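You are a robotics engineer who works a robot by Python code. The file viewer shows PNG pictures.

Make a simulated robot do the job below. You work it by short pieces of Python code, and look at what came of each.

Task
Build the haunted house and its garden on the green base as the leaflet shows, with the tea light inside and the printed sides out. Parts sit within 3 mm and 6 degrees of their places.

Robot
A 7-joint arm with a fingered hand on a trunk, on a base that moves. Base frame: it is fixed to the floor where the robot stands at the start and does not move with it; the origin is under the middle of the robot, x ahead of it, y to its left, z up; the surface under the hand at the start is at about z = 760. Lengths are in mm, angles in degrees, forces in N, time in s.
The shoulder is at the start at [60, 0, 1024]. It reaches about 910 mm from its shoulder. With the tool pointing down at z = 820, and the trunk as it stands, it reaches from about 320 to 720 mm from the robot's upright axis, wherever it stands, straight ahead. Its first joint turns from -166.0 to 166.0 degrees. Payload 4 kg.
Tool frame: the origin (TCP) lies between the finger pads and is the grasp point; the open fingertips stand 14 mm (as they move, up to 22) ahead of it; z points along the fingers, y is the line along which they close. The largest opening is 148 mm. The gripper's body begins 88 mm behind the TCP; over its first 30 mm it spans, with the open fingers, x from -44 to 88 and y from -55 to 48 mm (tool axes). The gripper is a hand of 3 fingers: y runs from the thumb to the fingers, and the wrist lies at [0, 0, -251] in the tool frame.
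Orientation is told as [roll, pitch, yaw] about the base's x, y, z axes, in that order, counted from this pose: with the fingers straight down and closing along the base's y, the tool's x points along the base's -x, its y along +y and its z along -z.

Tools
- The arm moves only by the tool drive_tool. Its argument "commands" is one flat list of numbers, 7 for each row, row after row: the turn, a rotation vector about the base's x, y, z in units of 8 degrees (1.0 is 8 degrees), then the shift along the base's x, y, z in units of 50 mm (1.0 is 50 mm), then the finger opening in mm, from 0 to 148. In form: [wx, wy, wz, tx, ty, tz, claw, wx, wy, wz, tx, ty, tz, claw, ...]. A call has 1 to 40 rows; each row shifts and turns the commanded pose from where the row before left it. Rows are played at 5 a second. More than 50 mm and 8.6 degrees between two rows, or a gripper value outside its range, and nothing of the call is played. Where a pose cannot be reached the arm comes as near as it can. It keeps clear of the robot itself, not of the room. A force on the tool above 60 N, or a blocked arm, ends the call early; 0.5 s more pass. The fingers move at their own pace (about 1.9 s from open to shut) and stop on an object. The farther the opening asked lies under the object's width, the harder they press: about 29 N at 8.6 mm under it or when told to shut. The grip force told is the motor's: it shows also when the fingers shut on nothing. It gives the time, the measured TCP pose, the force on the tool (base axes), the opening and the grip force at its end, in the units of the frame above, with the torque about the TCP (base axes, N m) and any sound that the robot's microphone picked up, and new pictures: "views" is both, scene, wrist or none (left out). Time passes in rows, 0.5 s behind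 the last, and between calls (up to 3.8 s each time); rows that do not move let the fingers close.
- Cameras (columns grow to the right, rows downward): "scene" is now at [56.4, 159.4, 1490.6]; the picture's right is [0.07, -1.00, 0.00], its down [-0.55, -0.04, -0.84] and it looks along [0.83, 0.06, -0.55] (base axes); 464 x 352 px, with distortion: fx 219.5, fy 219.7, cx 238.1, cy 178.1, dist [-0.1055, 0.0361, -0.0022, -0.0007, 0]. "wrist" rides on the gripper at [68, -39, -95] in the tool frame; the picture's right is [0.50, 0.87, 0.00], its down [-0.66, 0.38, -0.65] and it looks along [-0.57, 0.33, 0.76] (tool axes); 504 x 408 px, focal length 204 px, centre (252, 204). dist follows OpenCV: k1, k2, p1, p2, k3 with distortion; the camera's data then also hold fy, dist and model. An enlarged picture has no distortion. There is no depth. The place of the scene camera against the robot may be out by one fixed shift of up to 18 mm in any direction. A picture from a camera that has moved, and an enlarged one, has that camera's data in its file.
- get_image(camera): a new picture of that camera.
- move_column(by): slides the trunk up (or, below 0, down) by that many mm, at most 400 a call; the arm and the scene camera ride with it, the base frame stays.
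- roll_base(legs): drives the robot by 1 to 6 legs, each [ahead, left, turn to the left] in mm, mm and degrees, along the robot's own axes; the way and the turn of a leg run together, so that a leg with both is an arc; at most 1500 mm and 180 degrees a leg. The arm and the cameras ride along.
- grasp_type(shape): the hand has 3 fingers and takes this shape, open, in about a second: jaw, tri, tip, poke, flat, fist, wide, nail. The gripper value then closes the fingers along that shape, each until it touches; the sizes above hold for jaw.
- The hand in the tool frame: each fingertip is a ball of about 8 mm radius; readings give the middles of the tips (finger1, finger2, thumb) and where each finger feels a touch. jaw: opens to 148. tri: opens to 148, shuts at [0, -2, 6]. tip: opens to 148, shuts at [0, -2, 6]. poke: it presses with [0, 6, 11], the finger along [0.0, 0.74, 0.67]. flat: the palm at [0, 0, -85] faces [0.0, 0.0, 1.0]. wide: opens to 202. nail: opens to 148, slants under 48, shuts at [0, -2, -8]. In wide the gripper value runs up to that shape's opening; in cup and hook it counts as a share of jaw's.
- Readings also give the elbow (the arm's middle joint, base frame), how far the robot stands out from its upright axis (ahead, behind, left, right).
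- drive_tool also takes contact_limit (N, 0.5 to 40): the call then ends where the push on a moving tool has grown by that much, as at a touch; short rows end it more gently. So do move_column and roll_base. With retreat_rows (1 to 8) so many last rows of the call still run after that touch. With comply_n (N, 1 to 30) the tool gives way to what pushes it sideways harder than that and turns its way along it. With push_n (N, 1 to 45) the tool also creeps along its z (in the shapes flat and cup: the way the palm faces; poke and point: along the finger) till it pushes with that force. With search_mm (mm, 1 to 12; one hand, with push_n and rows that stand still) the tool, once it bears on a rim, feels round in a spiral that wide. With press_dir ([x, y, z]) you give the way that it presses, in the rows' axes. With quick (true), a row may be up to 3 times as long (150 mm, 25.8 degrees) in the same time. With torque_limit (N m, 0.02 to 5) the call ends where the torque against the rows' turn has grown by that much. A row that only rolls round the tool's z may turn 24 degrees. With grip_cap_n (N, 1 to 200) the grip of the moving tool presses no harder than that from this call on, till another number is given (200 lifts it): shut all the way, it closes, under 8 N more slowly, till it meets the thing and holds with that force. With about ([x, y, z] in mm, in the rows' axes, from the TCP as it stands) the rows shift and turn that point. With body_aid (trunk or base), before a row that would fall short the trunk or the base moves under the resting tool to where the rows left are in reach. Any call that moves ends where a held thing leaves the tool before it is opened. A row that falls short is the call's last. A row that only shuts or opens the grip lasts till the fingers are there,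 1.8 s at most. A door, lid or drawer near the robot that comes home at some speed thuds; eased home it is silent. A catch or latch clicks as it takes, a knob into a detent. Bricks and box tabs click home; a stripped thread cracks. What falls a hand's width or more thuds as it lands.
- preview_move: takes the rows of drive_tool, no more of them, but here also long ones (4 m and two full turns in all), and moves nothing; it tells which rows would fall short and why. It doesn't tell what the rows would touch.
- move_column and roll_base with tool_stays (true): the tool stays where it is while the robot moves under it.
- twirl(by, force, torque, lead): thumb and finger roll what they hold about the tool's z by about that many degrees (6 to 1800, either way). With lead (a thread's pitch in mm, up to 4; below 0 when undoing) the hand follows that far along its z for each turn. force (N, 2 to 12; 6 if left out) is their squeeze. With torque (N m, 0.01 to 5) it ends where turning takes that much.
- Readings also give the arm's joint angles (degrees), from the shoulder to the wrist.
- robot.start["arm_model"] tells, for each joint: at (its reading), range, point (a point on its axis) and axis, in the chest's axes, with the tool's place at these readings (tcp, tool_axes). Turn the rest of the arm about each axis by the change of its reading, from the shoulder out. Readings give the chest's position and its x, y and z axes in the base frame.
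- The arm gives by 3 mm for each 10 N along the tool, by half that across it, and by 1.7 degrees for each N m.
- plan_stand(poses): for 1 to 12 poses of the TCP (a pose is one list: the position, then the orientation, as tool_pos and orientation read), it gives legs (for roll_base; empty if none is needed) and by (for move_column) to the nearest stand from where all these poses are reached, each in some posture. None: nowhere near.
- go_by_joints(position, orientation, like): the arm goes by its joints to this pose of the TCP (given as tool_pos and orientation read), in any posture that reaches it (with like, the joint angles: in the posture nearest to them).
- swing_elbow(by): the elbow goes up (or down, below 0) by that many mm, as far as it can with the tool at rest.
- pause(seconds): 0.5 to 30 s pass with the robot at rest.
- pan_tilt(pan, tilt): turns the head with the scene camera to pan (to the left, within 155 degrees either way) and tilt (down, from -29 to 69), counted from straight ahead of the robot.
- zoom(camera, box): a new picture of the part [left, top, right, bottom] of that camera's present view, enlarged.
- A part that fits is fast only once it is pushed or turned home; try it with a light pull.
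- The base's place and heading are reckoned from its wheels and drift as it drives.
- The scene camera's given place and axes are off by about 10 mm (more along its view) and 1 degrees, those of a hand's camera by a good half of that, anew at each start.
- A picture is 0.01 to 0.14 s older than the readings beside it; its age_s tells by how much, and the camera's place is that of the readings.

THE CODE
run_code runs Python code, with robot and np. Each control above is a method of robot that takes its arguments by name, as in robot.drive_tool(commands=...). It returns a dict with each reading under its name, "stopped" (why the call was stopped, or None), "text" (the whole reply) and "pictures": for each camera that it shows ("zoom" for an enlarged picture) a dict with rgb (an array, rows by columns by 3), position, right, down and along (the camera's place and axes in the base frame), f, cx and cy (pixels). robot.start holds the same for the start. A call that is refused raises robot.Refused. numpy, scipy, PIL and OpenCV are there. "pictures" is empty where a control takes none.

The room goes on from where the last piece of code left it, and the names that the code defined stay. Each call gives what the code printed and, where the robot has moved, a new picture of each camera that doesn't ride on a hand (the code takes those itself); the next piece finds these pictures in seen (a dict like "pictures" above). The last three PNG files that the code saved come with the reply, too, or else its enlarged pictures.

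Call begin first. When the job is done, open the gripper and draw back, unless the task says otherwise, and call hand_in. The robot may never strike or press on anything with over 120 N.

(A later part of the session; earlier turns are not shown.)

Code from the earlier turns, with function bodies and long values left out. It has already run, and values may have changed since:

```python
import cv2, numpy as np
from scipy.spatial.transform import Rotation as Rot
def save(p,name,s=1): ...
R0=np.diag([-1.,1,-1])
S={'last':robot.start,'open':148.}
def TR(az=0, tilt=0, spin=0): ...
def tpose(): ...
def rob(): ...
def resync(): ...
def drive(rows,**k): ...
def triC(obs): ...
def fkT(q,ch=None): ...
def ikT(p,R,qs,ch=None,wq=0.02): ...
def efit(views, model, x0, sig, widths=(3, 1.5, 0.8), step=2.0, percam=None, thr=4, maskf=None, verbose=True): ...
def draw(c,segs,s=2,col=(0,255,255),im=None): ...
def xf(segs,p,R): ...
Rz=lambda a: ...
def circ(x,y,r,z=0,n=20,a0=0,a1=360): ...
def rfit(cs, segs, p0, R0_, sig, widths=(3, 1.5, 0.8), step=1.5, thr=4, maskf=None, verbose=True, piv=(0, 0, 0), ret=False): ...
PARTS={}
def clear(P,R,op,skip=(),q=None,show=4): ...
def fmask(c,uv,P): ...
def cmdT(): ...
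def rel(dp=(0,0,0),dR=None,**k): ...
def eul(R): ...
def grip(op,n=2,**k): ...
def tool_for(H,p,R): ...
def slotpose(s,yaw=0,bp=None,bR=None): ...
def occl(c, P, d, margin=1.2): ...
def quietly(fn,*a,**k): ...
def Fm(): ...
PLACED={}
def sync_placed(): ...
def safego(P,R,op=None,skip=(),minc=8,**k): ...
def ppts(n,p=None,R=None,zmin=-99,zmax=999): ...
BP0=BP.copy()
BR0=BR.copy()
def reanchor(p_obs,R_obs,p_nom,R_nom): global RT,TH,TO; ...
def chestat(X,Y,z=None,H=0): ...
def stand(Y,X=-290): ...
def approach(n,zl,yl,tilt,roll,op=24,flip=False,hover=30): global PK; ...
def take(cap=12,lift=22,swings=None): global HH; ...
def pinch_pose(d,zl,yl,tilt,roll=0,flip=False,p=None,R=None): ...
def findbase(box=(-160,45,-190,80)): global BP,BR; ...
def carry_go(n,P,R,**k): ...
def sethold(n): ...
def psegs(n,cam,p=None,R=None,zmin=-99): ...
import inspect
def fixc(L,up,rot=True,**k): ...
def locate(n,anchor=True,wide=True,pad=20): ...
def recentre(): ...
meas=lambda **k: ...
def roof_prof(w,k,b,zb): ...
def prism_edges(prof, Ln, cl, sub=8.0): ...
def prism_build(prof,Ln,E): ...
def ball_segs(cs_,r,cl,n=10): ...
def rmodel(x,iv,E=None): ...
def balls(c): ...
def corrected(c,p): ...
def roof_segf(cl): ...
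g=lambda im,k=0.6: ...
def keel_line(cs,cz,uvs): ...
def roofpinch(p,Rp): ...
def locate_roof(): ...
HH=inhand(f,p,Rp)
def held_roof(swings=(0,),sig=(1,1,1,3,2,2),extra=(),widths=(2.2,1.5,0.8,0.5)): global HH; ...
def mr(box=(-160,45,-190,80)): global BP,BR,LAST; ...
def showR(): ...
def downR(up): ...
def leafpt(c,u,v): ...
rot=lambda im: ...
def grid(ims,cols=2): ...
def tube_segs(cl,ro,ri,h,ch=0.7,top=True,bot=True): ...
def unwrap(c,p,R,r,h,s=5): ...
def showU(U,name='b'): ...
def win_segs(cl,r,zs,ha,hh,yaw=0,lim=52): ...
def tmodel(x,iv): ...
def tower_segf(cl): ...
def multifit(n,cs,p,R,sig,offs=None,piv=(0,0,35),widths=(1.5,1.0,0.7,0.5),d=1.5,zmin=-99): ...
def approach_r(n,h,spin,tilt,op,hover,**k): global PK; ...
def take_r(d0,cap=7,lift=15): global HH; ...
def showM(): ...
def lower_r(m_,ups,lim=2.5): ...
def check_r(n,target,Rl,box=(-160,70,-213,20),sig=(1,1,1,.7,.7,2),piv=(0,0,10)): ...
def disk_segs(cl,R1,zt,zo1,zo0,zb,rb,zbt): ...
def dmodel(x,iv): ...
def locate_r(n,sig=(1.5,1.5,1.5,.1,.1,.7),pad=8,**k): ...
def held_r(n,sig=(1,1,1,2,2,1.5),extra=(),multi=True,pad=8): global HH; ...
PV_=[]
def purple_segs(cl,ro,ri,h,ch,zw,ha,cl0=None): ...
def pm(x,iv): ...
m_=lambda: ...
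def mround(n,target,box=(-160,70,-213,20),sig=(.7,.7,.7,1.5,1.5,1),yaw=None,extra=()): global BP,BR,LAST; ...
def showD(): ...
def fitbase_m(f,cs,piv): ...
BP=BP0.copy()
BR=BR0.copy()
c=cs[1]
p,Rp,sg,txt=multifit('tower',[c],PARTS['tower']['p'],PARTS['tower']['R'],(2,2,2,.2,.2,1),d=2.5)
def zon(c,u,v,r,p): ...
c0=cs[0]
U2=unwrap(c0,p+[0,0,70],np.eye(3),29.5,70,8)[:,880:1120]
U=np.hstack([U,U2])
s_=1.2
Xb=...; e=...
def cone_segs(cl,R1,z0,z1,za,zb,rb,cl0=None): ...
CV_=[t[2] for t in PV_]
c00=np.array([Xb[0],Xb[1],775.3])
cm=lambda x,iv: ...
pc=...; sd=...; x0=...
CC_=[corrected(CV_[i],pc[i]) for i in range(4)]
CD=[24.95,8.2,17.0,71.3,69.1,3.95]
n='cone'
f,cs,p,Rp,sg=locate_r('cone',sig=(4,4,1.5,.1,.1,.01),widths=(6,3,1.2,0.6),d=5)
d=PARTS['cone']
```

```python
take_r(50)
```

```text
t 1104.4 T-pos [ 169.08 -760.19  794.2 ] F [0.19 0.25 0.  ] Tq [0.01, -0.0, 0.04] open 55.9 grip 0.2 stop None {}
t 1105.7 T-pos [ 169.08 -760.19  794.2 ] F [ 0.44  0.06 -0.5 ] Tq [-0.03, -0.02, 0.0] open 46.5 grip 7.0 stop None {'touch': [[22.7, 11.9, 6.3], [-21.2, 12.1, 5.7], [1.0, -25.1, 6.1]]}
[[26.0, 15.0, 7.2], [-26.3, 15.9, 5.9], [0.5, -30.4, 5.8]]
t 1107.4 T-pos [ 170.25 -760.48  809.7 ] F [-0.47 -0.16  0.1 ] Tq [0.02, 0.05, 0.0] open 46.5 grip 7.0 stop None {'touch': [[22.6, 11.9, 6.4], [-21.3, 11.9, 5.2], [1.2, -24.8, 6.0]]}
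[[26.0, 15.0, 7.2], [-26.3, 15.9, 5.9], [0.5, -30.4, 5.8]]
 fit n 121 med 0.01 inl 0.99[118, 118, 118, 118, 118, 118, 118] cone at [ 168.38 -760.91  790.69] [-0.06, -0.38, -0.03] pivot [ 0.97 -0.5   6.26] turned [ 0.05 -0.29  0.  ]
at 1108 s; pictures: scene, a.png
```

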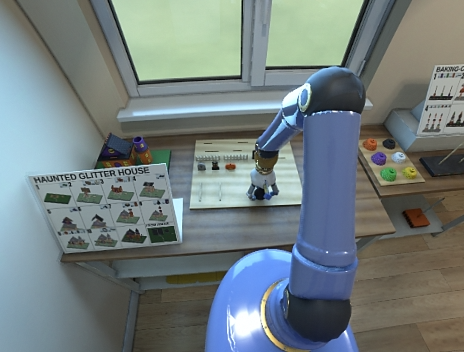

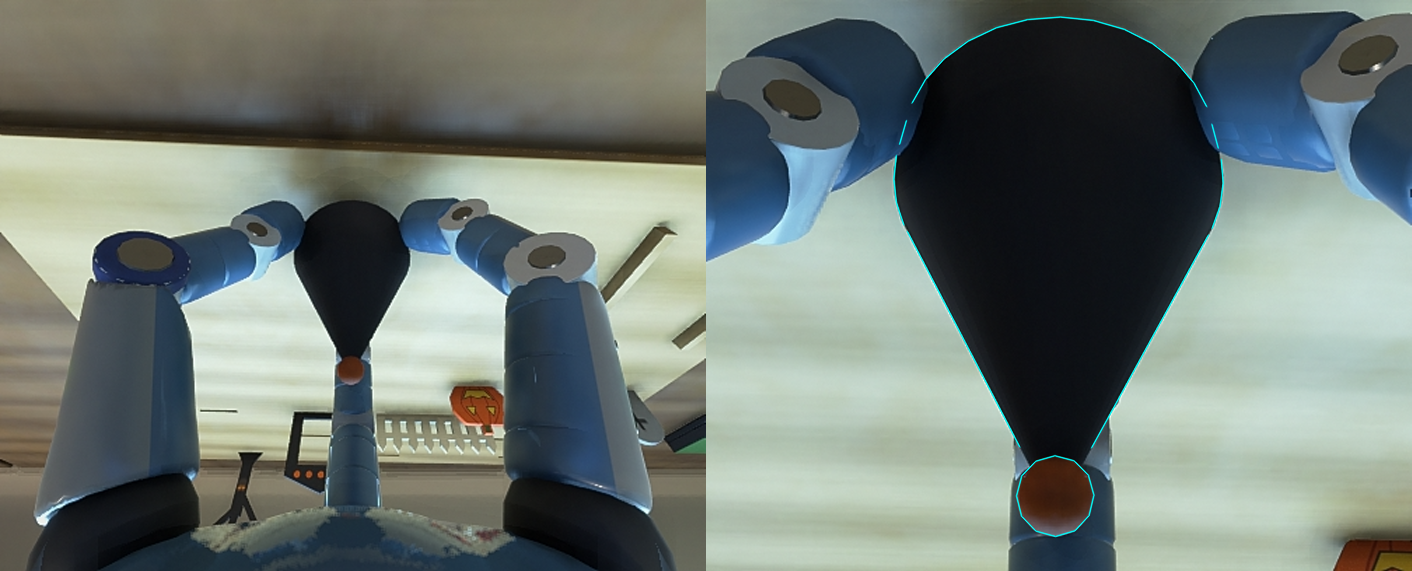

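```python
P,R=cmdT()
carry_go(n,P+[0,0,80],R,step=15); carry_go(n,[305,-770,985],R)
stand(-372,-289); resync()
f,cs,p,Rp,sg=held_r(n)
P,R=tool_for(HH,[335,-330,960],Rz(30)); carry_go(n,P,R,astep=6); sethold(n)
save(findbase(),'b')
TCN=np.array([1.5,-114.2,125.1])
P,R=tool_for(HH,BP+BR@TCN+[-2,-3,40],Rz(30)); print(rob(),clear(P,R,62,[n]),clear(P+[2,3,-40],R,62,[n])); carry_go(n,P,R,step=15)
def mcone():
    global LAST
    (f,cs,p,Rp,sg),txt=quietly(held_r,'cone',sig=(.3,.3,.3,.7,.7,.01),extra=[np.vstack([ppts('purple'),ppts('disk')])],multi=False)
    d=PARTS['purple']; mk=lambda c,uv,P:fmask(c,uv,P)&~occl(c,P,PARTS['cone'],0.3); out=[]
    for off in [(0,0,0),(1.5,0,0),(-1.5,0,0),(0,1.5,0),(0,-1.5,0)]:
        sg2=psegs('purple',cs[1]); sg2=np.vstack([sg2,np.array(circ(0,0,29.5,-0.3,12,150,270))])
        try: (pp,pR),t2=quietly(rfit,cs[1:2],sg2,d['p']+np.array(off,float),d['R'],(1.5,1.5,.7,.1,.1,1),widths=(1.3,0.8,0.5),maskf=mk,piv=(0,0,40))
        except ValueError: continue
        out.append((int(t2.split()[2])*float(t2.split()[6]),pp,pR,t2,xf(sg2,pp,pR)))
    sc,pp,pR,t2,sgp=max(out,key=lambda o:o[0]); ps=pp+pR@[0,0,38]; e=p-ps; ax=pR.T@Rp[:,2]; rv=np.degrees([-ax[1],ax[0],0])
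    print('e',e,'rot',rv,'|',txt[:28],txt.split('pivot')[1].strip(),'|',t2[:29],(pp-d['p']).round(1),'F',Fm())
    LAST=dict(f=f,cs=cs,p=p,R=Rp,sg=sg,e=e,rv=rv,sgp=sgp); save(np.hstack([draw(cs[0],sg,1.5),draw(cs[1],sgp,1.5)]),'a'); return LAST
L=mcone()
```

```text
robot (array([-310.59, -766.7 ]), np.float64(-0.1419369953178915)) stop None [688.0, 341.0, 328.0, 294.0] tool [ 305.67 -769.62  985.4 ]
robot (array([-316.5 , -374.56]), np.float64(0.15806300468210566)) stop None [688.0, 341.0, 328.0, 294.0] tool [ 303.78 -378.41  984.7 ]
robot (array([-284.97, -376.8 ]), np.float64(-0.24193699531790003)) stop None [689.0, 321.0, 328.0, 293.0] tool [ 332.14 -378.43  983.6 ]
robot (array([-292.71, -371.25]), np.float64(0.3580630046821085)) stop None [688.0, 325.0, 328.0, 287.0] tool [ 327.64 -370.17  985.7 ]
 fit n 122 med 0.03 inl 0.95[118, 118, 118, 117, 118, 118, 118] cone at [ 328.7  -368.82  965.25] [0.37, -0.1, 0.16] pivot [ 0.98 -0.64  6.17] turned [0.38 0.18 0.  ]
base [ 397.5  -167.69  780.79] [0.1, 0.18, -0.33] score 729 729
reanchor [ 1.85 -1.19] -0.28 robot (array([-293.47, -373.45]), np.float64(0.6359418082866313))
(array([-293.47, -373.45]), np.float64(0.6359418082866313)) [(39.9, 'purple', 6), (77.1, 'disk', 6), (84.4, 'roof', 6), (86.7, 'sill', 7)] [(11.1, 'purple', 0), (39.8, 'disk', 3), (53.3, 'tower', 3), (54.0, 'roof', 6)]
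e [-1.14  0.59 37.36] rot [-0.84 -0.41  0.  ] |  fit n 123 med 0.03 inl 0.99 [ 0.97 -0.34  5.7 ] turned [-1.14 -0.4  -0.  ] |  fit n 179 med 0.09 inl 0.92  [-0.3 -1.9  1.6] F [-0.42 -0.05 -0.57]
at 1122 s; pictures: scene, b.png, a.png
```

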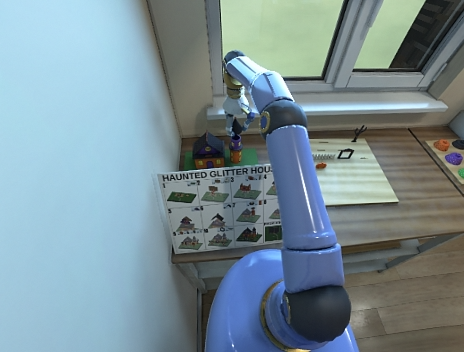

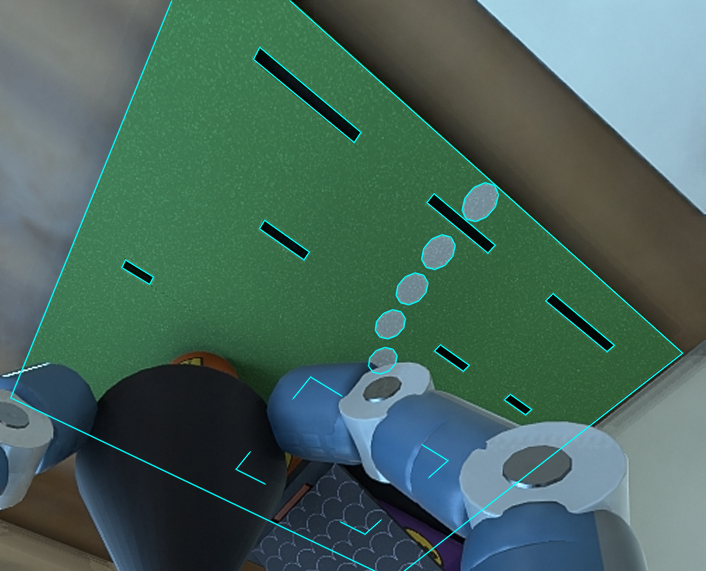

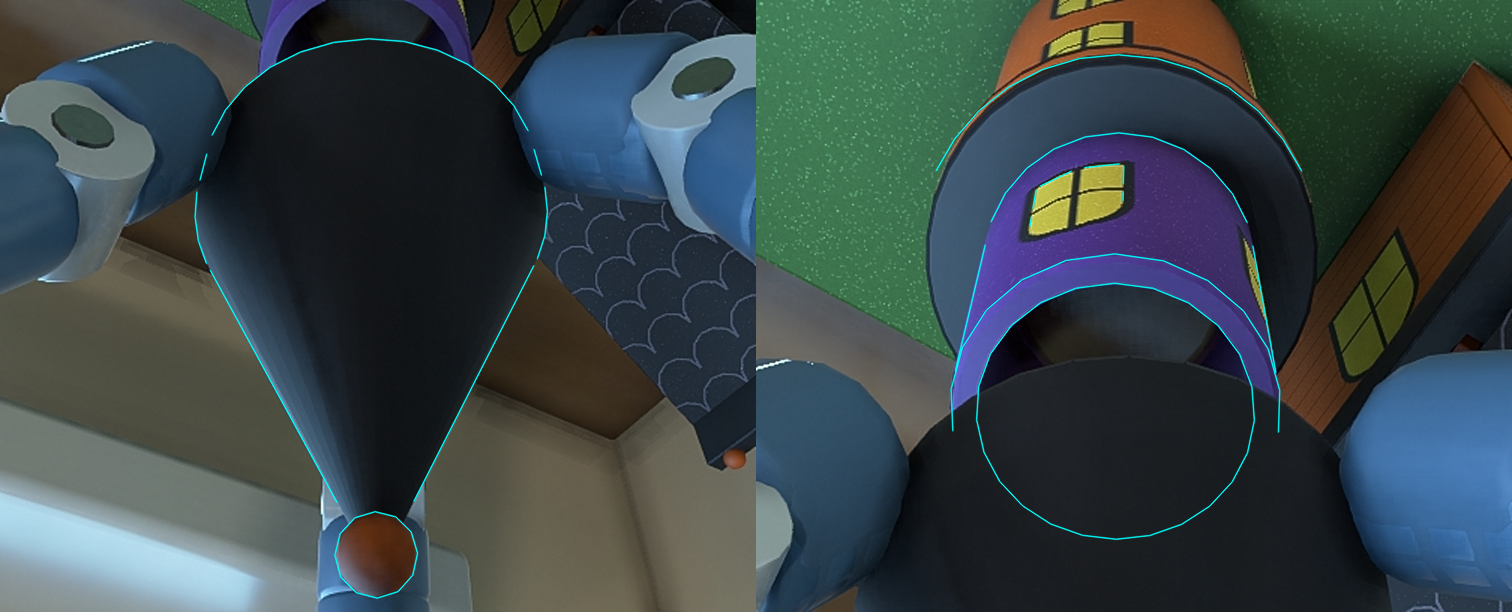

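```python
PD=[20.05,16.95,45.8,0.45,13.45,17.38]
src=inspect.getsource(mcone).replace("; sg2=np.vstack([sg2,np.array(circ(0,0,29.5,-0.3,12,150,270))])",""); exec(src)
L=mcone(); fixc(L,16,rot=False,step=6,contact_limit=2.5)
L2=mround('cone',TCN,sig=(.3,.3,.3,.7,.7,.01)); print(eul(L2['bR'])); L=mcone()
```

```text
e [-1.43  0.44 38.2 ] rot [-0.85 -0.35  0.  ] |  fit n 123 med 0.03 inl 0.99 [ 0.99 -0.34  5.69] turned [0.01 0.   0.  ] |  fit n 143 med 0.06 inl 0.97  [ 0.  -1.7  0.8] F [ 0.23 -0.12 -0.27]
e [ 1.04 -1.84 16.58] rot [ 0.71 -0.39  0.  ] |  fit n 123 med 0.03 inl 0.98 [ 0.99 -0.52  6.09] turned [ 1.53 -0.05  0.  ] |  fit n 1193 med 0.07 inl 0.90 F [ 0.19  0.2  -0.1 ]
[-0.04, -0.17, -0.05]
e [ 0.8  -1.21 16.09] rot [ 0.67 -0.53  0.  ] |  fit n 123 med 0.03 inl 0.98 [ 0.99 -0.51  6.11] turned [0. 0. 0.] |  fit n 88 med 0.06 inl 0.98 d [-0.2 -0.5  0.6] F [-0.27 -0.13 -0.36]
at 1125 s; pictures: scene, a.png
```

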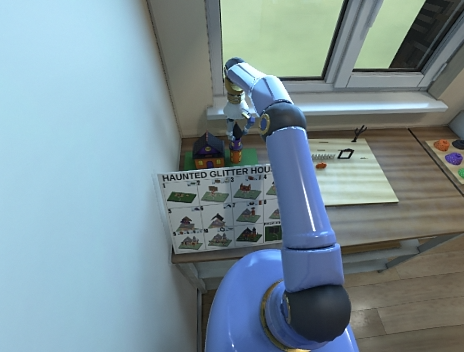

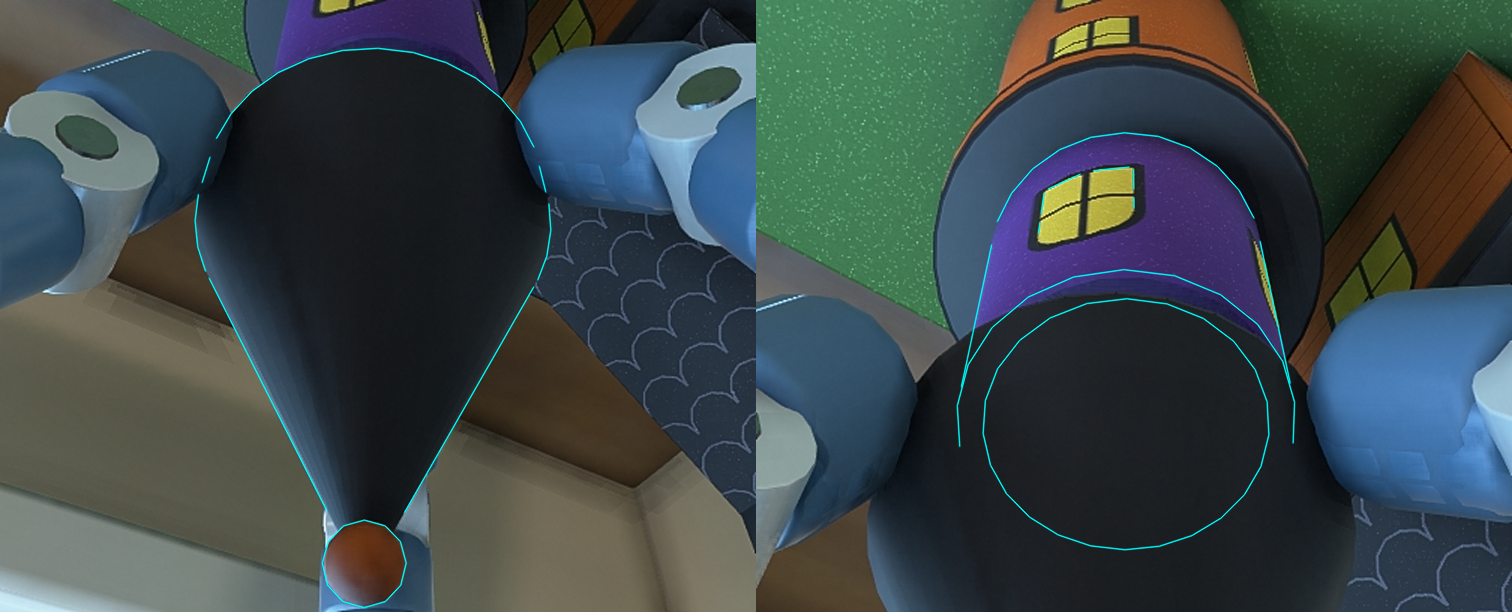

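```python
def mboth():
    global LAST
    L2=mround('cone',TCN,sig=(.3,.3,.3,.7,.7,.01)); e2=L2['e']; L=mcone(); L['e']=(L['e']+e2)/2 if np.abs(L['e']-e2).max()<1.5 else L['e']; return L
L['e']=(L['e']+L2['e'])/2
fixc(L,11,rot=False,contact_limit=2.5); L=mboth()
if np.abs(L['e'][:2]).max()>0.6: fixc(L,10.5,rot=False,contact_limit=2.5); L=mboth()
for up in (6,2.5,-1.2):
    e=L['e']; r=rel([-e[0]*0.6,-e[1]*0.6,up-e[2]],step=1.0,contact_limit=2.5,quiet=True); L=mboth()
    if r['stopped'] or Fm()[2]>1.2: print('contact'); break
```

```text
e [ 0.41 -0.22 10.96] rot [ 0.68 -0.34  0.  ] |  fit n 118 med 0.02 inl 0.99 [ 1.03 -0.54  6.1 ] turned [-0.03  0.06 -0.  ] |  fit n 1167 med 0.07 inl 0.90 F [ 0.09 -0.11 -0.28]
e [ 0.2   0.35 10.54] rot [ 0.67 -0.46  0.  ] |  fit n 121 med 0.03 inl 0.98 [ 1.05 -0.53  6.09] turned [ 0.02 -0.01  0.  ] |  fit n 72 med 0.06 inl 0.97 d [-0.1 -0.5  0.5] F [-0.06  0.3  -0.31]
e [ 0.11 -0.6   6.26] rot [-0.35 -0.05  0.  ] |  fit n 118 med 0.04 inl 0.98 [ 0.79 -0.01  5.92] turned [-1.05  0.32  0.  ] |  fit n 1197 med 0.08 inl 0.91 F [-0.16 -0.15 -0.25]
e [ 0.06 -0.06  5.76] rot [-0.35  0.02  0.  ] |  fit n 121 med 0.03 inl 0.98 [0.78 0.01 5.93] turned [ 0.    0.01 -0.  ] |  fit n 68 med 0.06 inl 0.99 d [ 0.2 -0.5  0.5] F [ 0.35  0.01 -0.67]
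e [-0.68 -0.52  3.38] rot [ 0.11 -0.55  0.  ] |  fit n 119 med 0.03 inl 0.97 [ 1.11 -0.43  5.88] turned [ 0.44 -0.49  0.  ] |  fit n 1130 med 0.08 inl 0.91 F [-0.21  0.31 -0.09]
e [-0.61 -0.04  3.2 ] rot [ 0.06 -0.62  0.  ] |  fit n 121 med 0.03 inl 0.94 [ 1.13 -0.42  5.84] turned [ 0.01 -0.04 -0.  ] |  fit n 61 med 0.06 inl 0.98 d [-0.1 -0.3  0.3] F [-0.09  0.2  -0.12]
e [ 0.13 -0.3   0.12] rot [ 0.05 -0.05  0.  ] |  fit n 119 med 0.04 inl 0.95 [ 0.78 -0.52  5.77] turned [-0.06  0.54  0.  ] |  fit n 1131 med 0.07 inl 0.92 F [-0.07 -0.35  1.48]
e [ 0.18  0.09 -0.04] rot [-0.07 -0.07  0.  ] |  fit n 120 med 0.03 inl 0.95 [ 0.77 -0.52  5.76] turned [ 0.01 -0.01 -0.  ] |  fit n 60 med 0.05 inl 0.98 d [-0.1 -0.2  0.4] F [-0.28 -0.31  1.36]
contact
at 1134 s; pictures: scene, a.png
```

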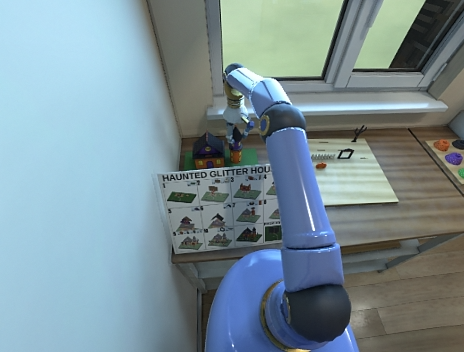

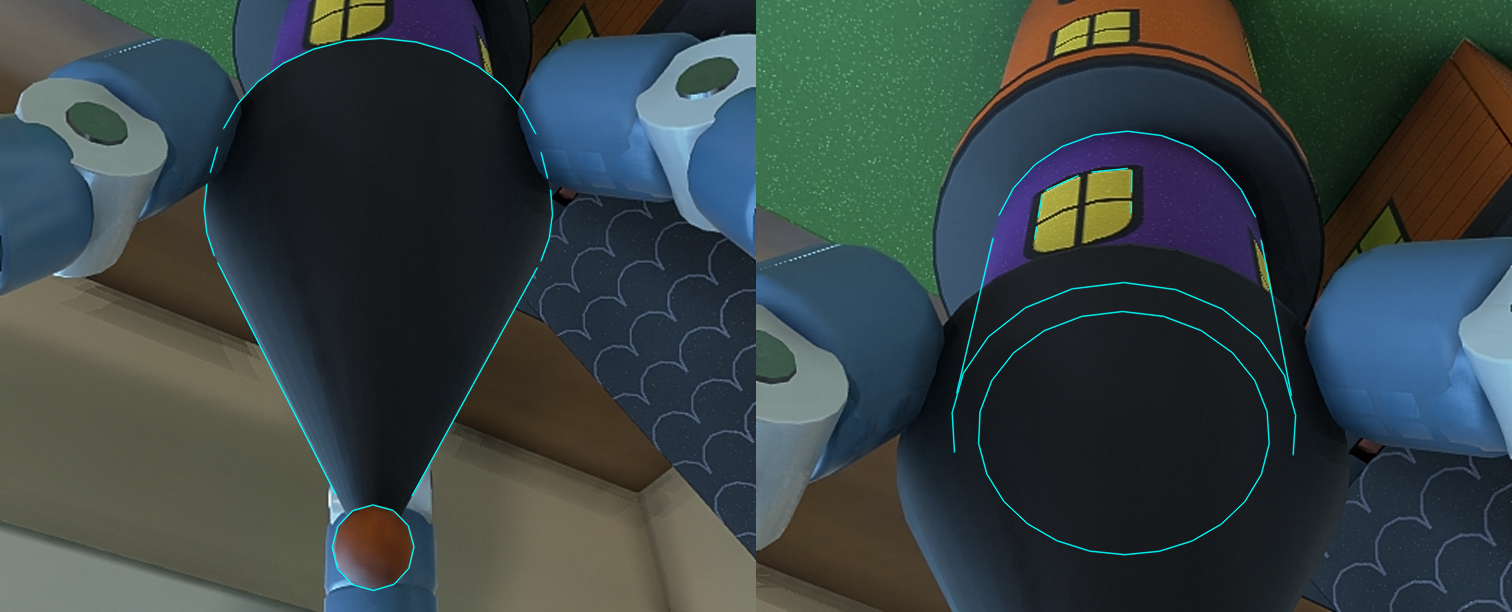

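```python
rel([0,0,0.4],quiet=True); grip(66,3); r=rel([0,0,40],step=6,contact_limit=3)
PLACED['cone']=(TCN.copy(),np.eye(3)); sync_placed()
P,R=cmdT(); safego(P+[-6,0,45],TR(0,5,0),step=10,minc=6)
pl,Rl=check_r('cone',TCN,np.eye(3),sig=(1,1,1,.7,.7,.01),piv=(0,0,10))
```

```text
t 1135.8 T-pos [ 397.82 -281.67  923.1 ] F [0.69 0.51 0.5 ] Tq [-0.01, 0.01, 0.0] open 65.9 grip 0.1 stop None {}
t 1137.8 T-pos [ 396.78 -281.64  963.5 ] F [0.16 0.16 1.  ] Tq [0.01, -0.01, -0.02] open 66.0 grip 0.1 stop None {}
 fit n 1046 med 0.08 inl 0.88 d [0.03, 0.01, -0.07, -0.0, 0.02, 0.0] sd [0.02, 0.03, 0.06, 0.03, 0.04, 0.01]
placed cone [   1.67 -114.68  125.18] err [ 0.17 -0.48  0.08] [0.16, -0.04, -0.0]  fit n 157 med 0.03 inl 0.98[151, 151, 151, 151, 151, 151, 151]
at 1140 s; pictures: scene, a.png
```

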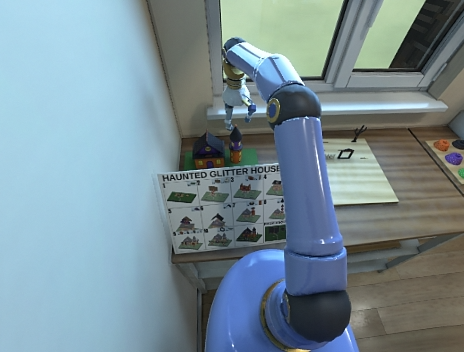

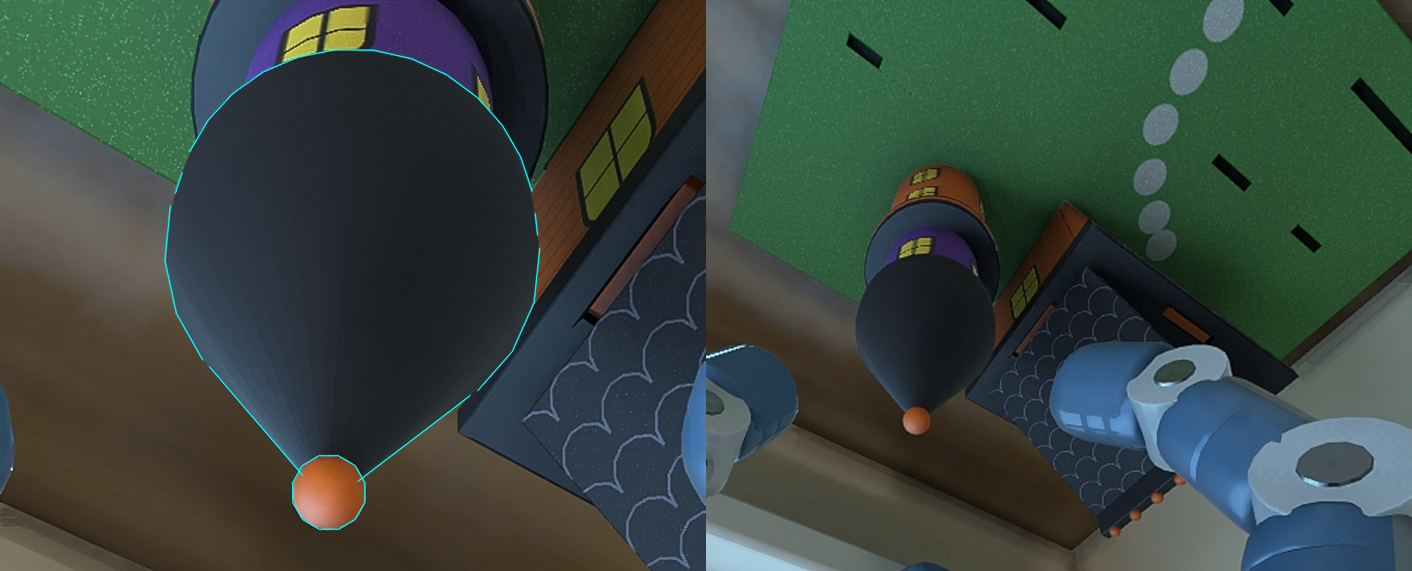

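```python
safego([335,-340,1020],TR(0,5,-30),step=15,minc=6); safego([320,-400,985],TR(0,5,-90),step=25,op=24)
im=np.full((520,1750,3),255,np.uint8); x=0
for nm,w in (('tomb',44),('cat',44),('pump',56),('tree',80),('gate',72),('fen1',120)):
    cx=x+w*2; P_=np.array(PARTS[nm]['poly']); cv2.polylines(im,[np.c_[cx-P_[:,0]*4,460-P_[:,1]*4].astype(np.int32)],True,(0,0,0),1)
    for a,b in PARTS[nm].get('prints',()): cv2.line(im,(int(cx-a[0]*4),int(460-a[1]*4)),(int(cx-b[0]*4),int(460-b[1]*4)),(255,0,0),1)
    cv2.line(im,(cx,455),(cx,465),(0,0,255),1); x+=w*4
    print(nm,PARTS[nm]['p'],eul(PARTS[nm]['R'])[2],PARTS[nm]['t'])
for z in range(0,115,10): cv2.line(im,(0,460-z*4),(1750,460-z*4),(200,230,200),1); cv2.putText(im,str(z),(1700,460-z*4),0,0.5,(0,120,0))
save(im,'a'); print(np.array(PARTS['tree']['poly']).round(1).tolist())
```

```text
tomb [ 329.21 -529.33  775.1 ] -1.98 4.0
cat [ 327.13 -589.37  775.1 ] -1.98 4.0
pump [ 324.89 -654.24  775.1 ] -1.98 4.0
tree [ 481.  -886.2  775.1] -1.98 4.0
gate [ 375.44 -786.59  775.1 ] -1.98 4.0
fen1 [ 379.1  -680.91  775.1 ] -1.98 4.0
[[-8.0, 0.0], [-8.0, -8.8], [-6.8, -10.0], [6.8, -10.0], [8.0, -8.8], [8.0, 0.0], [15.0, 0.0], [6.0, 12.0], [6.0, 43.0], [25.3, 67.0], [22.3, 89.0], [18.0, 88.0], [20.0, 70.0], [6.0, 52.0], [6.0, 62.0], [3.0, 62.0], [-0.7, 105.0], [-4.0, 108.0], [-7.3, 104.0], [-4.5, 62.5], [-20.5, 78.0], [-22.5, 95.5], [-27.0, 95.0], [-25.0, 75.0], [-6.0, 56.0], [-6.0, 12.0], [-15.0, 0.0]]
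at 1144 s; pictures: scene, a.png
```

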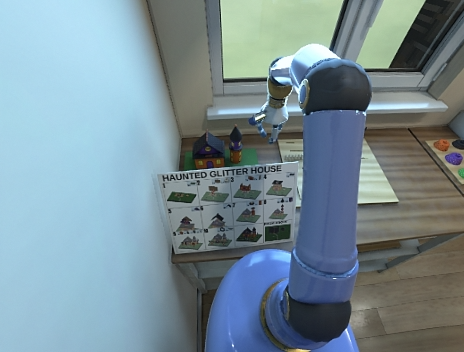

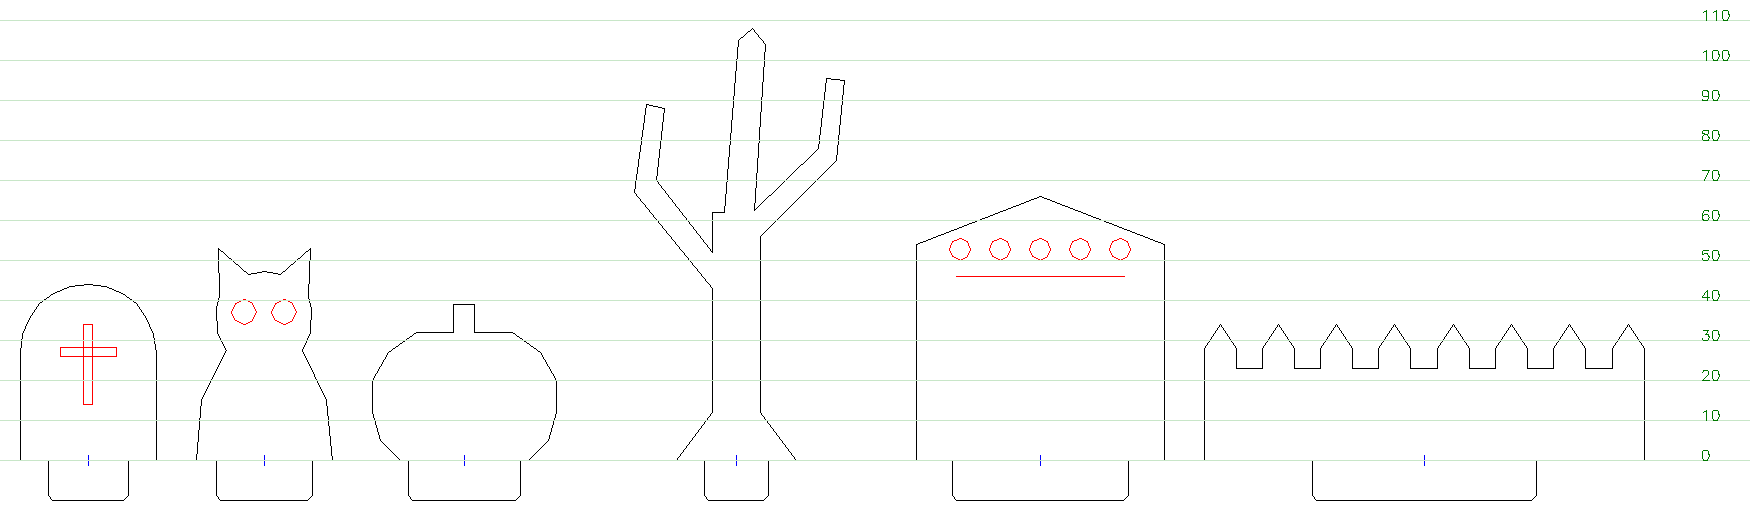

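```python
def opt(nm,s,zl,yl,tilts,rolls,flip=False,op=20,extra_placed={}):
    d=PARTS[nm]; sv={k:(PARTS[k]['p'].copy(),PARTS[k]['R'].copy()) for k in extra_placed}
    for k,ss in extra_placed.items(): PARTS[k].update(p=slotpose(ss,0)[0],R=BR)
    for roll in rolls:
        o=[]
        for tilt in tilts:
            P,R=pinch_pose(d,zl,yl,tilt,roll,flip); ch=chestat(-289,d['p'][1]); q,e=ikT(P,R,[0,60,0,60,0,50,0],ch); J=fkT(q,ch)[2]
            o.append((tilt,int(np.linalg.norm(J[5]-J[1])),clear(P,R,op,[nm],show=1)[0]))
        ps,Rs=slotpose(s,0); P,R=pinch_pose(dict(p=ps,R=Rs),zl,yl,3 if flip else -3,roll,flip); ch=chestat(-289,-373); q,e=ikT(P,R,[-15,60,0,60,0,50,0],ch); J=fkT(q,ch)[2]
        print(nm,'roll',roll,'pick',o,'| place ext',int(np.linalg.norm(J[5]-J[1])),clear(P,R,op,[nm],q,show=3))
    for k,(p_,R_) in sv.items(): PARTS[k].update(p=p_,R=R_)
BP=BP0.copy(); BR=BR0.copy(); sync_placed()
opt('tomb','tomb',32,0,(0,5),(12,16,20,25))
opt('cat','cat',38,0,(0,5),(0,5,-5),extra_placed={'tomb':'tomb'})
opt('pump','pump',23,0,(0,5,10),(0,10,-10),extra_placed={'tomb':'tomb','cat':'cat'})
for zl,yl in ((57,0),(92,-3.2)): opt('tree','tree',zl,yl,(14,17),(0,10,20,28),extra_placed={'pump':'pump'})
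```

```text
tomb roll 12 pick [(0, 562, (11.4, 'cat', 7)), (5, 541, (9.3, 'cat', 7))] | place ext 591 [(2.8, 'ceil', 8), (4.5, 'roof', 9), (10.1, 'front', 8)]
tomb roll 16 pick [(0, 564, (11.0, 'cat', 7)), (5, 542, (8.8, 'cat', 7))] | place ext 585 [(0.9, 'roof', 9), (2.8, 'ceil', 8), (10.1, 'front', 8)]
tomb roll 20 pick [(0, 566, (10.7, 'cat', 7)), (5, 545, (8.4, 'cat', 7))] | place ext 580 [(-1.7, 'roof', 9), (2.9, 'ceil', 8), (9.6, 'gab1', 9)]
tomb roll 25 pick [(0, 570, (10.5, 'cat', 7)), (5, 549, (8.2, 'cat', 7))] | place ext 574 [(-4.9, 'roof', 9), (3.5, 'ceil', 8), (6.6, 'gab1', 9)]
cat roll 0 pick [(0, 559, (24.6, 'pump', 6)), (5, 537, (25.2, 'pump', 6))] | place ext 588 [(-4.4, 'roof', 9), (2.5, 'ceil', 8), (8.2, 'gab1', 9)]
cat roll 5 pick [(0, 559, (22.2, 'pump', 7)), (5, 537, (22.7, 'pump', 7))] | place ext 580 [(-4.2, 'roof', 9), (2.1, 'ceil', 8), (8.4, 'gab1', 9)]
cat roll -5 pick [(0, 560, (25.8, 'pump', 6)), (5, 538, (26.4, 'pump', 6))] | place ext 596 [(-1.3, 'roof', 9), (2.1, 'ceil', 5), (10.7, 'gab1', 9)]
pump roll 0 pick [(0, 558, (14.1, 'tray', 0)), (5, 536, (12.8, 'tray', 0)), (10, 514, (11.5, 'tray', 0))] | place ext 556 [(5.5, 'ceil', 5), (8.3, 'cone', 9), (13.5, 'purple', 9)]
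pump roll 10 pick [(0, 558, (11.4, 'tray', 6)), (5, 536, (12.4, 'tray', 6)), (10, 515, (11.5, 'tray', 0))] | place ext 551 [(10.8, 'ceil', 5), (12.3, 'base', 6), (12.9, 'cone', 9)]
pump roll -10 pick [(0, 561, (11.4, 'tray', 3)), (5, 540, (12.4, 'tray', 3)), (10, 518, (11.5, 'tray', 0))] | place ext 565 [(3.2, 'ceil', 5), (9.7, 'cone', 9), (12.2, 'front', 5)]
tree roll 0 pick [(14, 651, (22.3, 'sill', 5)), (17, 638, (24.3, 'sill', 5))] | place ext 601 [(-9.3, 'disk', 4), (-8.5, 'purple', 5), (-6.6, 'cone', 5)]
tree roll 10 pick [(14, 651, (20.7, 'sill', 5)), (17, 638, (23.1, 'sill', 5))] | place ext 600 [(-2.7, 'disk', 4), (-1.0, 'purple', 5), (3.0, 'cone', 5)]
tree roll 20 pick [(14, 654, (20.6, 'sill', 5)), (17, 641, (23.1, 'sill', 5))] | place ext 603 [(3.8, 'disk', 4), (7.7, 'purple', 5), (10.1, 'tower', 4)]
tree roll 28 pick [(14, 658, (20.9, 'sill', 5)), (17, 646, (23.4, 'sill', 5))] | place ext 608 [(8.1, 'disk', 4), (13.8, 'tower', 4), (15.4, 'purple', 5)]
tree roll 0 pick [(14, 651, (20.0, 'sill', 5)), (17, 638, (22.5, 'sill', 5))] | place ext 601 [(-10.6, 'cone', 5), (-5.2, 'purple', 5), (12.3, 'disk', 4)]
tree roll 10 pick [(14, 650, (20.3, 'sill', 5)), (17, 638, (22.8, 'sill', 5))] | place ext 601 [(-3.1, 'cone', 5), (4.7, 'purple', 5), (17.9, 'disk', 4)]
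tree roll 20 pick [(14, 653, (20.7, 'sill', 5)), (17, 640, (23.1, 'sill', 4))] | place ext 603 [(6.4, 'cone', 5), (14.0, 'purple', 4), (23.2, 'disk', 3)]
tree roll 28 pick [(14, 657, (21.0, 'sill', 5)), (17, 644, (23.3, 'sill', 4))] | place ext 607 [(14.6, 'cone', 5), (20.1, 'purple', 4), (25.4, 'disk', 3)]
at 1144 s; pictures: none, as the robot has not moved
```

```python
for op in (24,20,16,24):
    r=drive([[0]*6+[op]]*4); S['open']=op; print(op,r['opening'],r['fingertips'])
for nm,s,zl,rolls in (('tomb','tomb',32,(8,12,16)),('cat','cat',38,(0,-10,-20,15)),('pump','pump',23,(10,15))):
    ps,Rs=slotpose(s,0)
    for roll in rolls:
        for tilt in (0,3,6):
            P,R=pinch_pose(dict(p=ps,R=Rs),zl,0,tilt,roll); q,e=ikT(P,R,[-15,60,0,60,0,50,0],chestat(-289,-373)); print(nm,roll,tilt,clear(P,R,18,[nm],show=4))
```

```text
24 23.3 [[16.6, 9.9, 5.8], [-16.4, 10.5, 6.1], [0.1, -19.5, 5.5]]
20 18.4 [[11.0, 7.6, 4.6], [-10.8, 5.7, 4.8], [0.1, -15.1, 5.2]]
16 14.4 [[13.1, 7.1, 6.0], [-12.6, 8.1, 6.8], [0.3, -15.9, 5.1]]
24 22.9 [[16.6, 9.9, 6.1], [-17.2, 9.7, 5.6], [0.3, -20.2, 5.4]]
tomb 8 0 [(4.9, 'ceil', 8), (12.1, 'wall', 11), (12.9, 'front', 8), (14.4, 'roof', 9)]
tomb 8 3 [(7.1, 'ceil', 8), (11.8, 'wall', 11), (15.1, 'front', 8), (19.5, 'roof', 9)]
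tomb 8 6 [(9.4, 'ceil', 8), (11.5, 'wall', 11), (17.3, 'front', 8), (23.2, 'base', 0)]
tomb 12 0 [(5.2, 'ceil', 8), (10.2, 'roof', 9), (12.9, 'front', 8), (20.4, 'wall', 11)]
tomb 12 3 [(7.2, 'ceil', 8), (15.1, 'front', 8), (15.7, 'roof', 9), (20.0, 'wall', 11)]
tomb 12 6 [(9.4, 'ceil', 8), (17.3, 'front', 8), (19.5, 'wall', 11), (21.4, 'roof', 9)]
tomb 16 0 [(6.1, 'ceil', 8), (7.1, 'roof', 9), (12.9, 'front', 8), (17.6, 'gab1', 9)]
tomb 16 3 [(7.9, 'ceil', 8), (12.9, 'roof', 9), (15.1, 'front', 8), (21.1, 'base', 6)]
tomb 16 6 [(9.8, 'ceil', 8), (17.3, 'front', 8), (18.8, 'roof', 9), (21.7, 'base', 6)]
cat 0 0 [(1.7, 'roof', 9), (5.6, 'ceil', 8), (14.6, 'gab1', 9), (15.9, 'front', 8)]
cat 0 3 [(7.7, 'roof', 9), (8.1, 'ceil', 8), (18.5, 'front', 4), (20.6, 'gab1', 9)]
cat 0 6 [(10.6, 'ceil', 8), (13.7, 'roof', 9), (20.5, 'front', 4), (26.2, 'sideB', 5)]
cat -10 0 [(4.9, 'ceil', 5), (6.5, 'roof', 9), (13.3, 'front', 5), (17.7, 'sideB', 5)]
cat -10 3 [(7.1, 'ceil', 5), (12.3, 'roof', 9), (15.7, 'front', 5), (20.1, 'sideB', 5)]
cat -10 6 [(9.4, 'ceil', 5), (18.2, 'front', 5), (18.2, 'roof', 9), (22.6, 'sideB', 5)]
cat -20 0 [(5.5, 'ceil', 5), (12.9, 'front', 5), (13.5, 'wall', 10), (15.9, 'roof', 9)]
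cat -20 3 [(7.4, 'ceil', 5), (13.6, 'wall', 10), (15.1, 'front', 5), (19.5, 'sideB', 5)]
cat -20 6 [(9.5, 'ceil', 5), (13.9, 'wall', 10), (17.3, 'front', 5), (21.8, 'sideB', 5)]
cat 15 0 [(4.9, 'ceil', 8), (7.1, 'roof', 9), (12.9, 'front', 8), (18.1, 'sideA', 8)]
cat 15 3 [(7.1, 'ceil', 8), (12.9, 'roof', 9), (15.1, 'front', 8), (20.2, 'sideA', 8)]
cat 15 6 [(9.4, 'ceil', 8), (17.4, 'front', 8), (18.7, 'roof', 9), (22.5, 'sideA', 8)]
pump 10 0 [(13.1, 'base', 6), (13.1, 'ceil', 5), (19.1, 'cone', 9), (24.0, 'front', 5)]
pump 10 3 [(13.7, 'base', 6), (14.8, 'ceil', 5), (24.9, 'cone', 9), (25.9, 'front', 5)]
pump 10 6 [(14.2, 'base', 0), (16.6, 'ceil', 5), (27.9, 'front', 5), (30.7, 'cone', 9)]
pump 15 0 [(11.8, 'base', 6), (16.7, 'ceil', 5), (21.6, 'cone', 9), (26.9, 'purple', 9)]
pump 15 3 [(12.4, 'base', 6), (18.3, 'ceil', 5), (27.3, 'cone', 9), (29.7, 'front', 5)]
pump 15 6 [(13.0, 'base', 6), (20.1, 'ceil', 5), (31.7, 'front', 5), (32.5, 'table', 6)]
at 1148 s; pictures: scene
```

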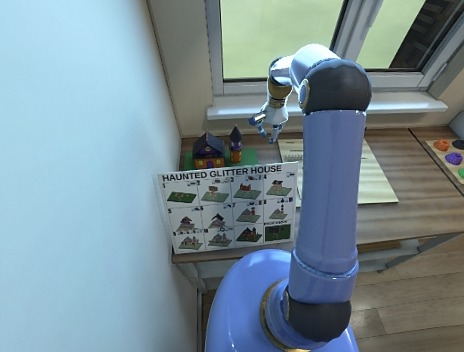

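```python
stand(-560,-295); resync()
approach('tomb',32,0,2,12,op=24,hover=35)
```

```text
robot (array([-310.55, -372.55]), np.float64(0.035941808286622745)) stop None [655.0, 337.0, 328.0, 289.0] tool [ 305.09 -405.65  982.5 ]
robot (array([-311.71, -555.39]), np.float64(-0.36405819171336873)) stop None [654.0, 337.0, 328.0, 323.0] tool [ 303.93 -589.77  984.3 ]
robot (array([-291.68, -558.84]), np.float64(0.3359418082866199)) stop None [655.0, 331.0, 327.0, 323.0] tool [ 322.22 -590.53  983.  ]
tomb seen at [ 327.83 -532.03  775.66] [0.07, 0.13, -2.01] off [-1.38 -2.69  0.56]  fit n 110 med 0.03 inl 0.91 d score 104
reanchor [-1.38 -2.69] -0.0 robot (array([-290.59, -556.06]), np.float64(0.3359418082866199))
tomb seen at [ 329.21 -529.36  775.65] [0.07, 0.17, -2.05] off [ 0.01 -0.03  0.55]  fit n 108 med 0.04 inl 0.94 d score 103
 servo [ -0.44  -3.24 -34.88] [0.01, -0.06, -0.04]
t 1156.8 T-pos [ 330.98 -530.99  812.9 ] F [-0.13  0.57  0.2 ] Tq [-0.01, -0.04, 0.02] open 23.0 grip 0.0 stop None {}
tomb seen at [ 328.   -528.76  774.5 ] [0.03, -0.01, -1.98] off [-1.21  0.58 -0.6 ]  fit n 148 med 0.03 inl 0.94 d score 145
 left [-0.02  0.2   0.65]
at 1157 s; pictures: scene, a.png
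```

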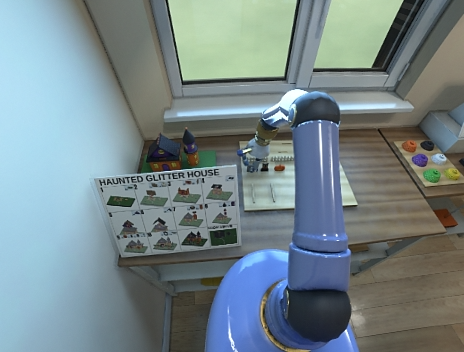

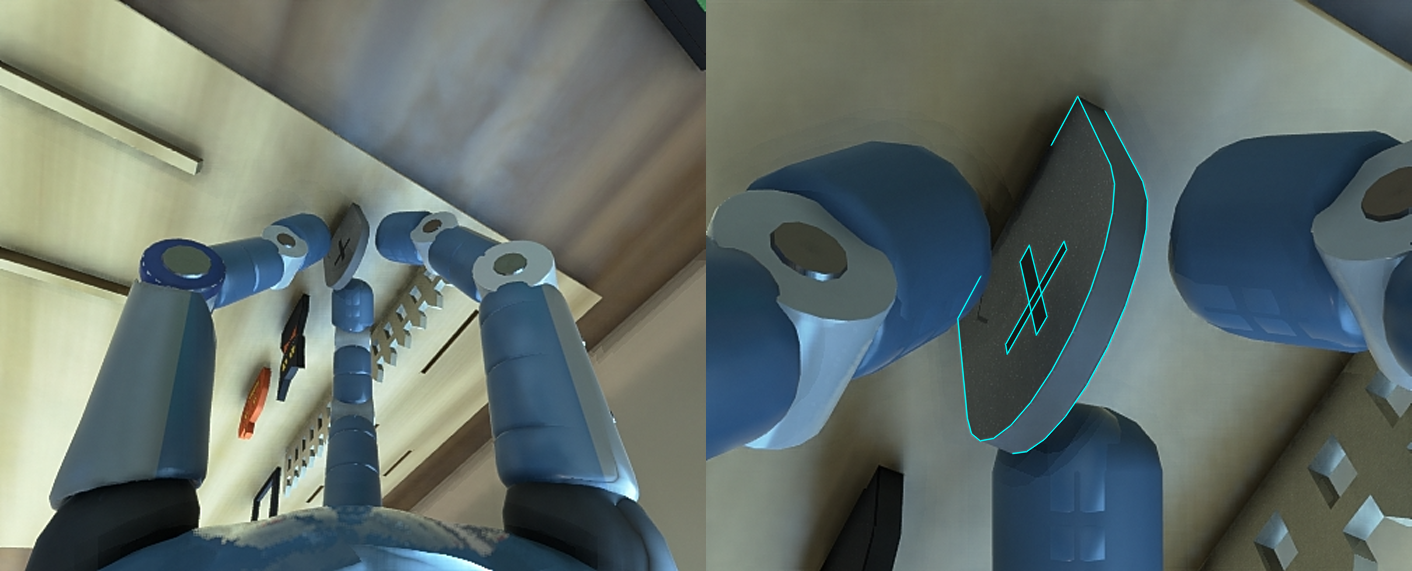

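```python
take(cap=8)
print(eul(HH[1]), Rot.from_matrix(tpose()[1]@R0.T@Rz(90)).as_euler('xyz',degrees=True))
```

```text
t 1159.0 T-pos [ 330.95 -531.09  813.  ] F [-0.12 -0.7   0.  ] Tq [-0.01, 0.03, -0.01] open 14.6 grip 0.1 stop None {}
t 1160.2 T-pos [ 330.85 -531.06  813.  ] F [ 0.98  0.73 -0.3 ] Tq [0.02, -0.01, -0.01] open 3.4 grip 7.9 stop None {'touch': [[2.7, 2.1, 4.9], [-3.3, 2.5, 4.4], [-0.5, -5.2, 6.3]]}
[[5.9, 5.0, 5.2], [-5.6, 4.6, 5.1], [-0.4, -9.8, 6.3]]
t 1162.2 T-pos [ 331.8  -531.69  835.8 ] F [-0.35  0.54 -0.3 ] Tq [0.02, 0.03, 0.0] open 3.4 grip 7.7 stop None {'touch': [[3.6, 2.2, 5.1], [-3.8, 2.0, 5.2], [0.1, -5.1, 6.2]]}
[[5.9, 5.0, 5.2], [-5.4, 5.1, 5.2], [-0.4, -9.8, 6.3]]
fit n 95 med 0.03 inl 0.94 d [-0.15, 0.25, 0.41, -0.56, -0.04, 0.16] sd [0.2, 0.27, 0.58, 0.43, 0.17, 0.33] scores [91, 93, 92, 92, 65]
tomb at [ 329.95 -531.44  799.49] [-0.72, -2.26, -2.4] in-hand pivot [0.5, -2.94, 4.57] turned [-0.84, -2.35, -0.32]
[167.14, 0.4, 89.78] [12.11 -1.96 -2.48]
at 1163 s; pictures: scene, a.png
```

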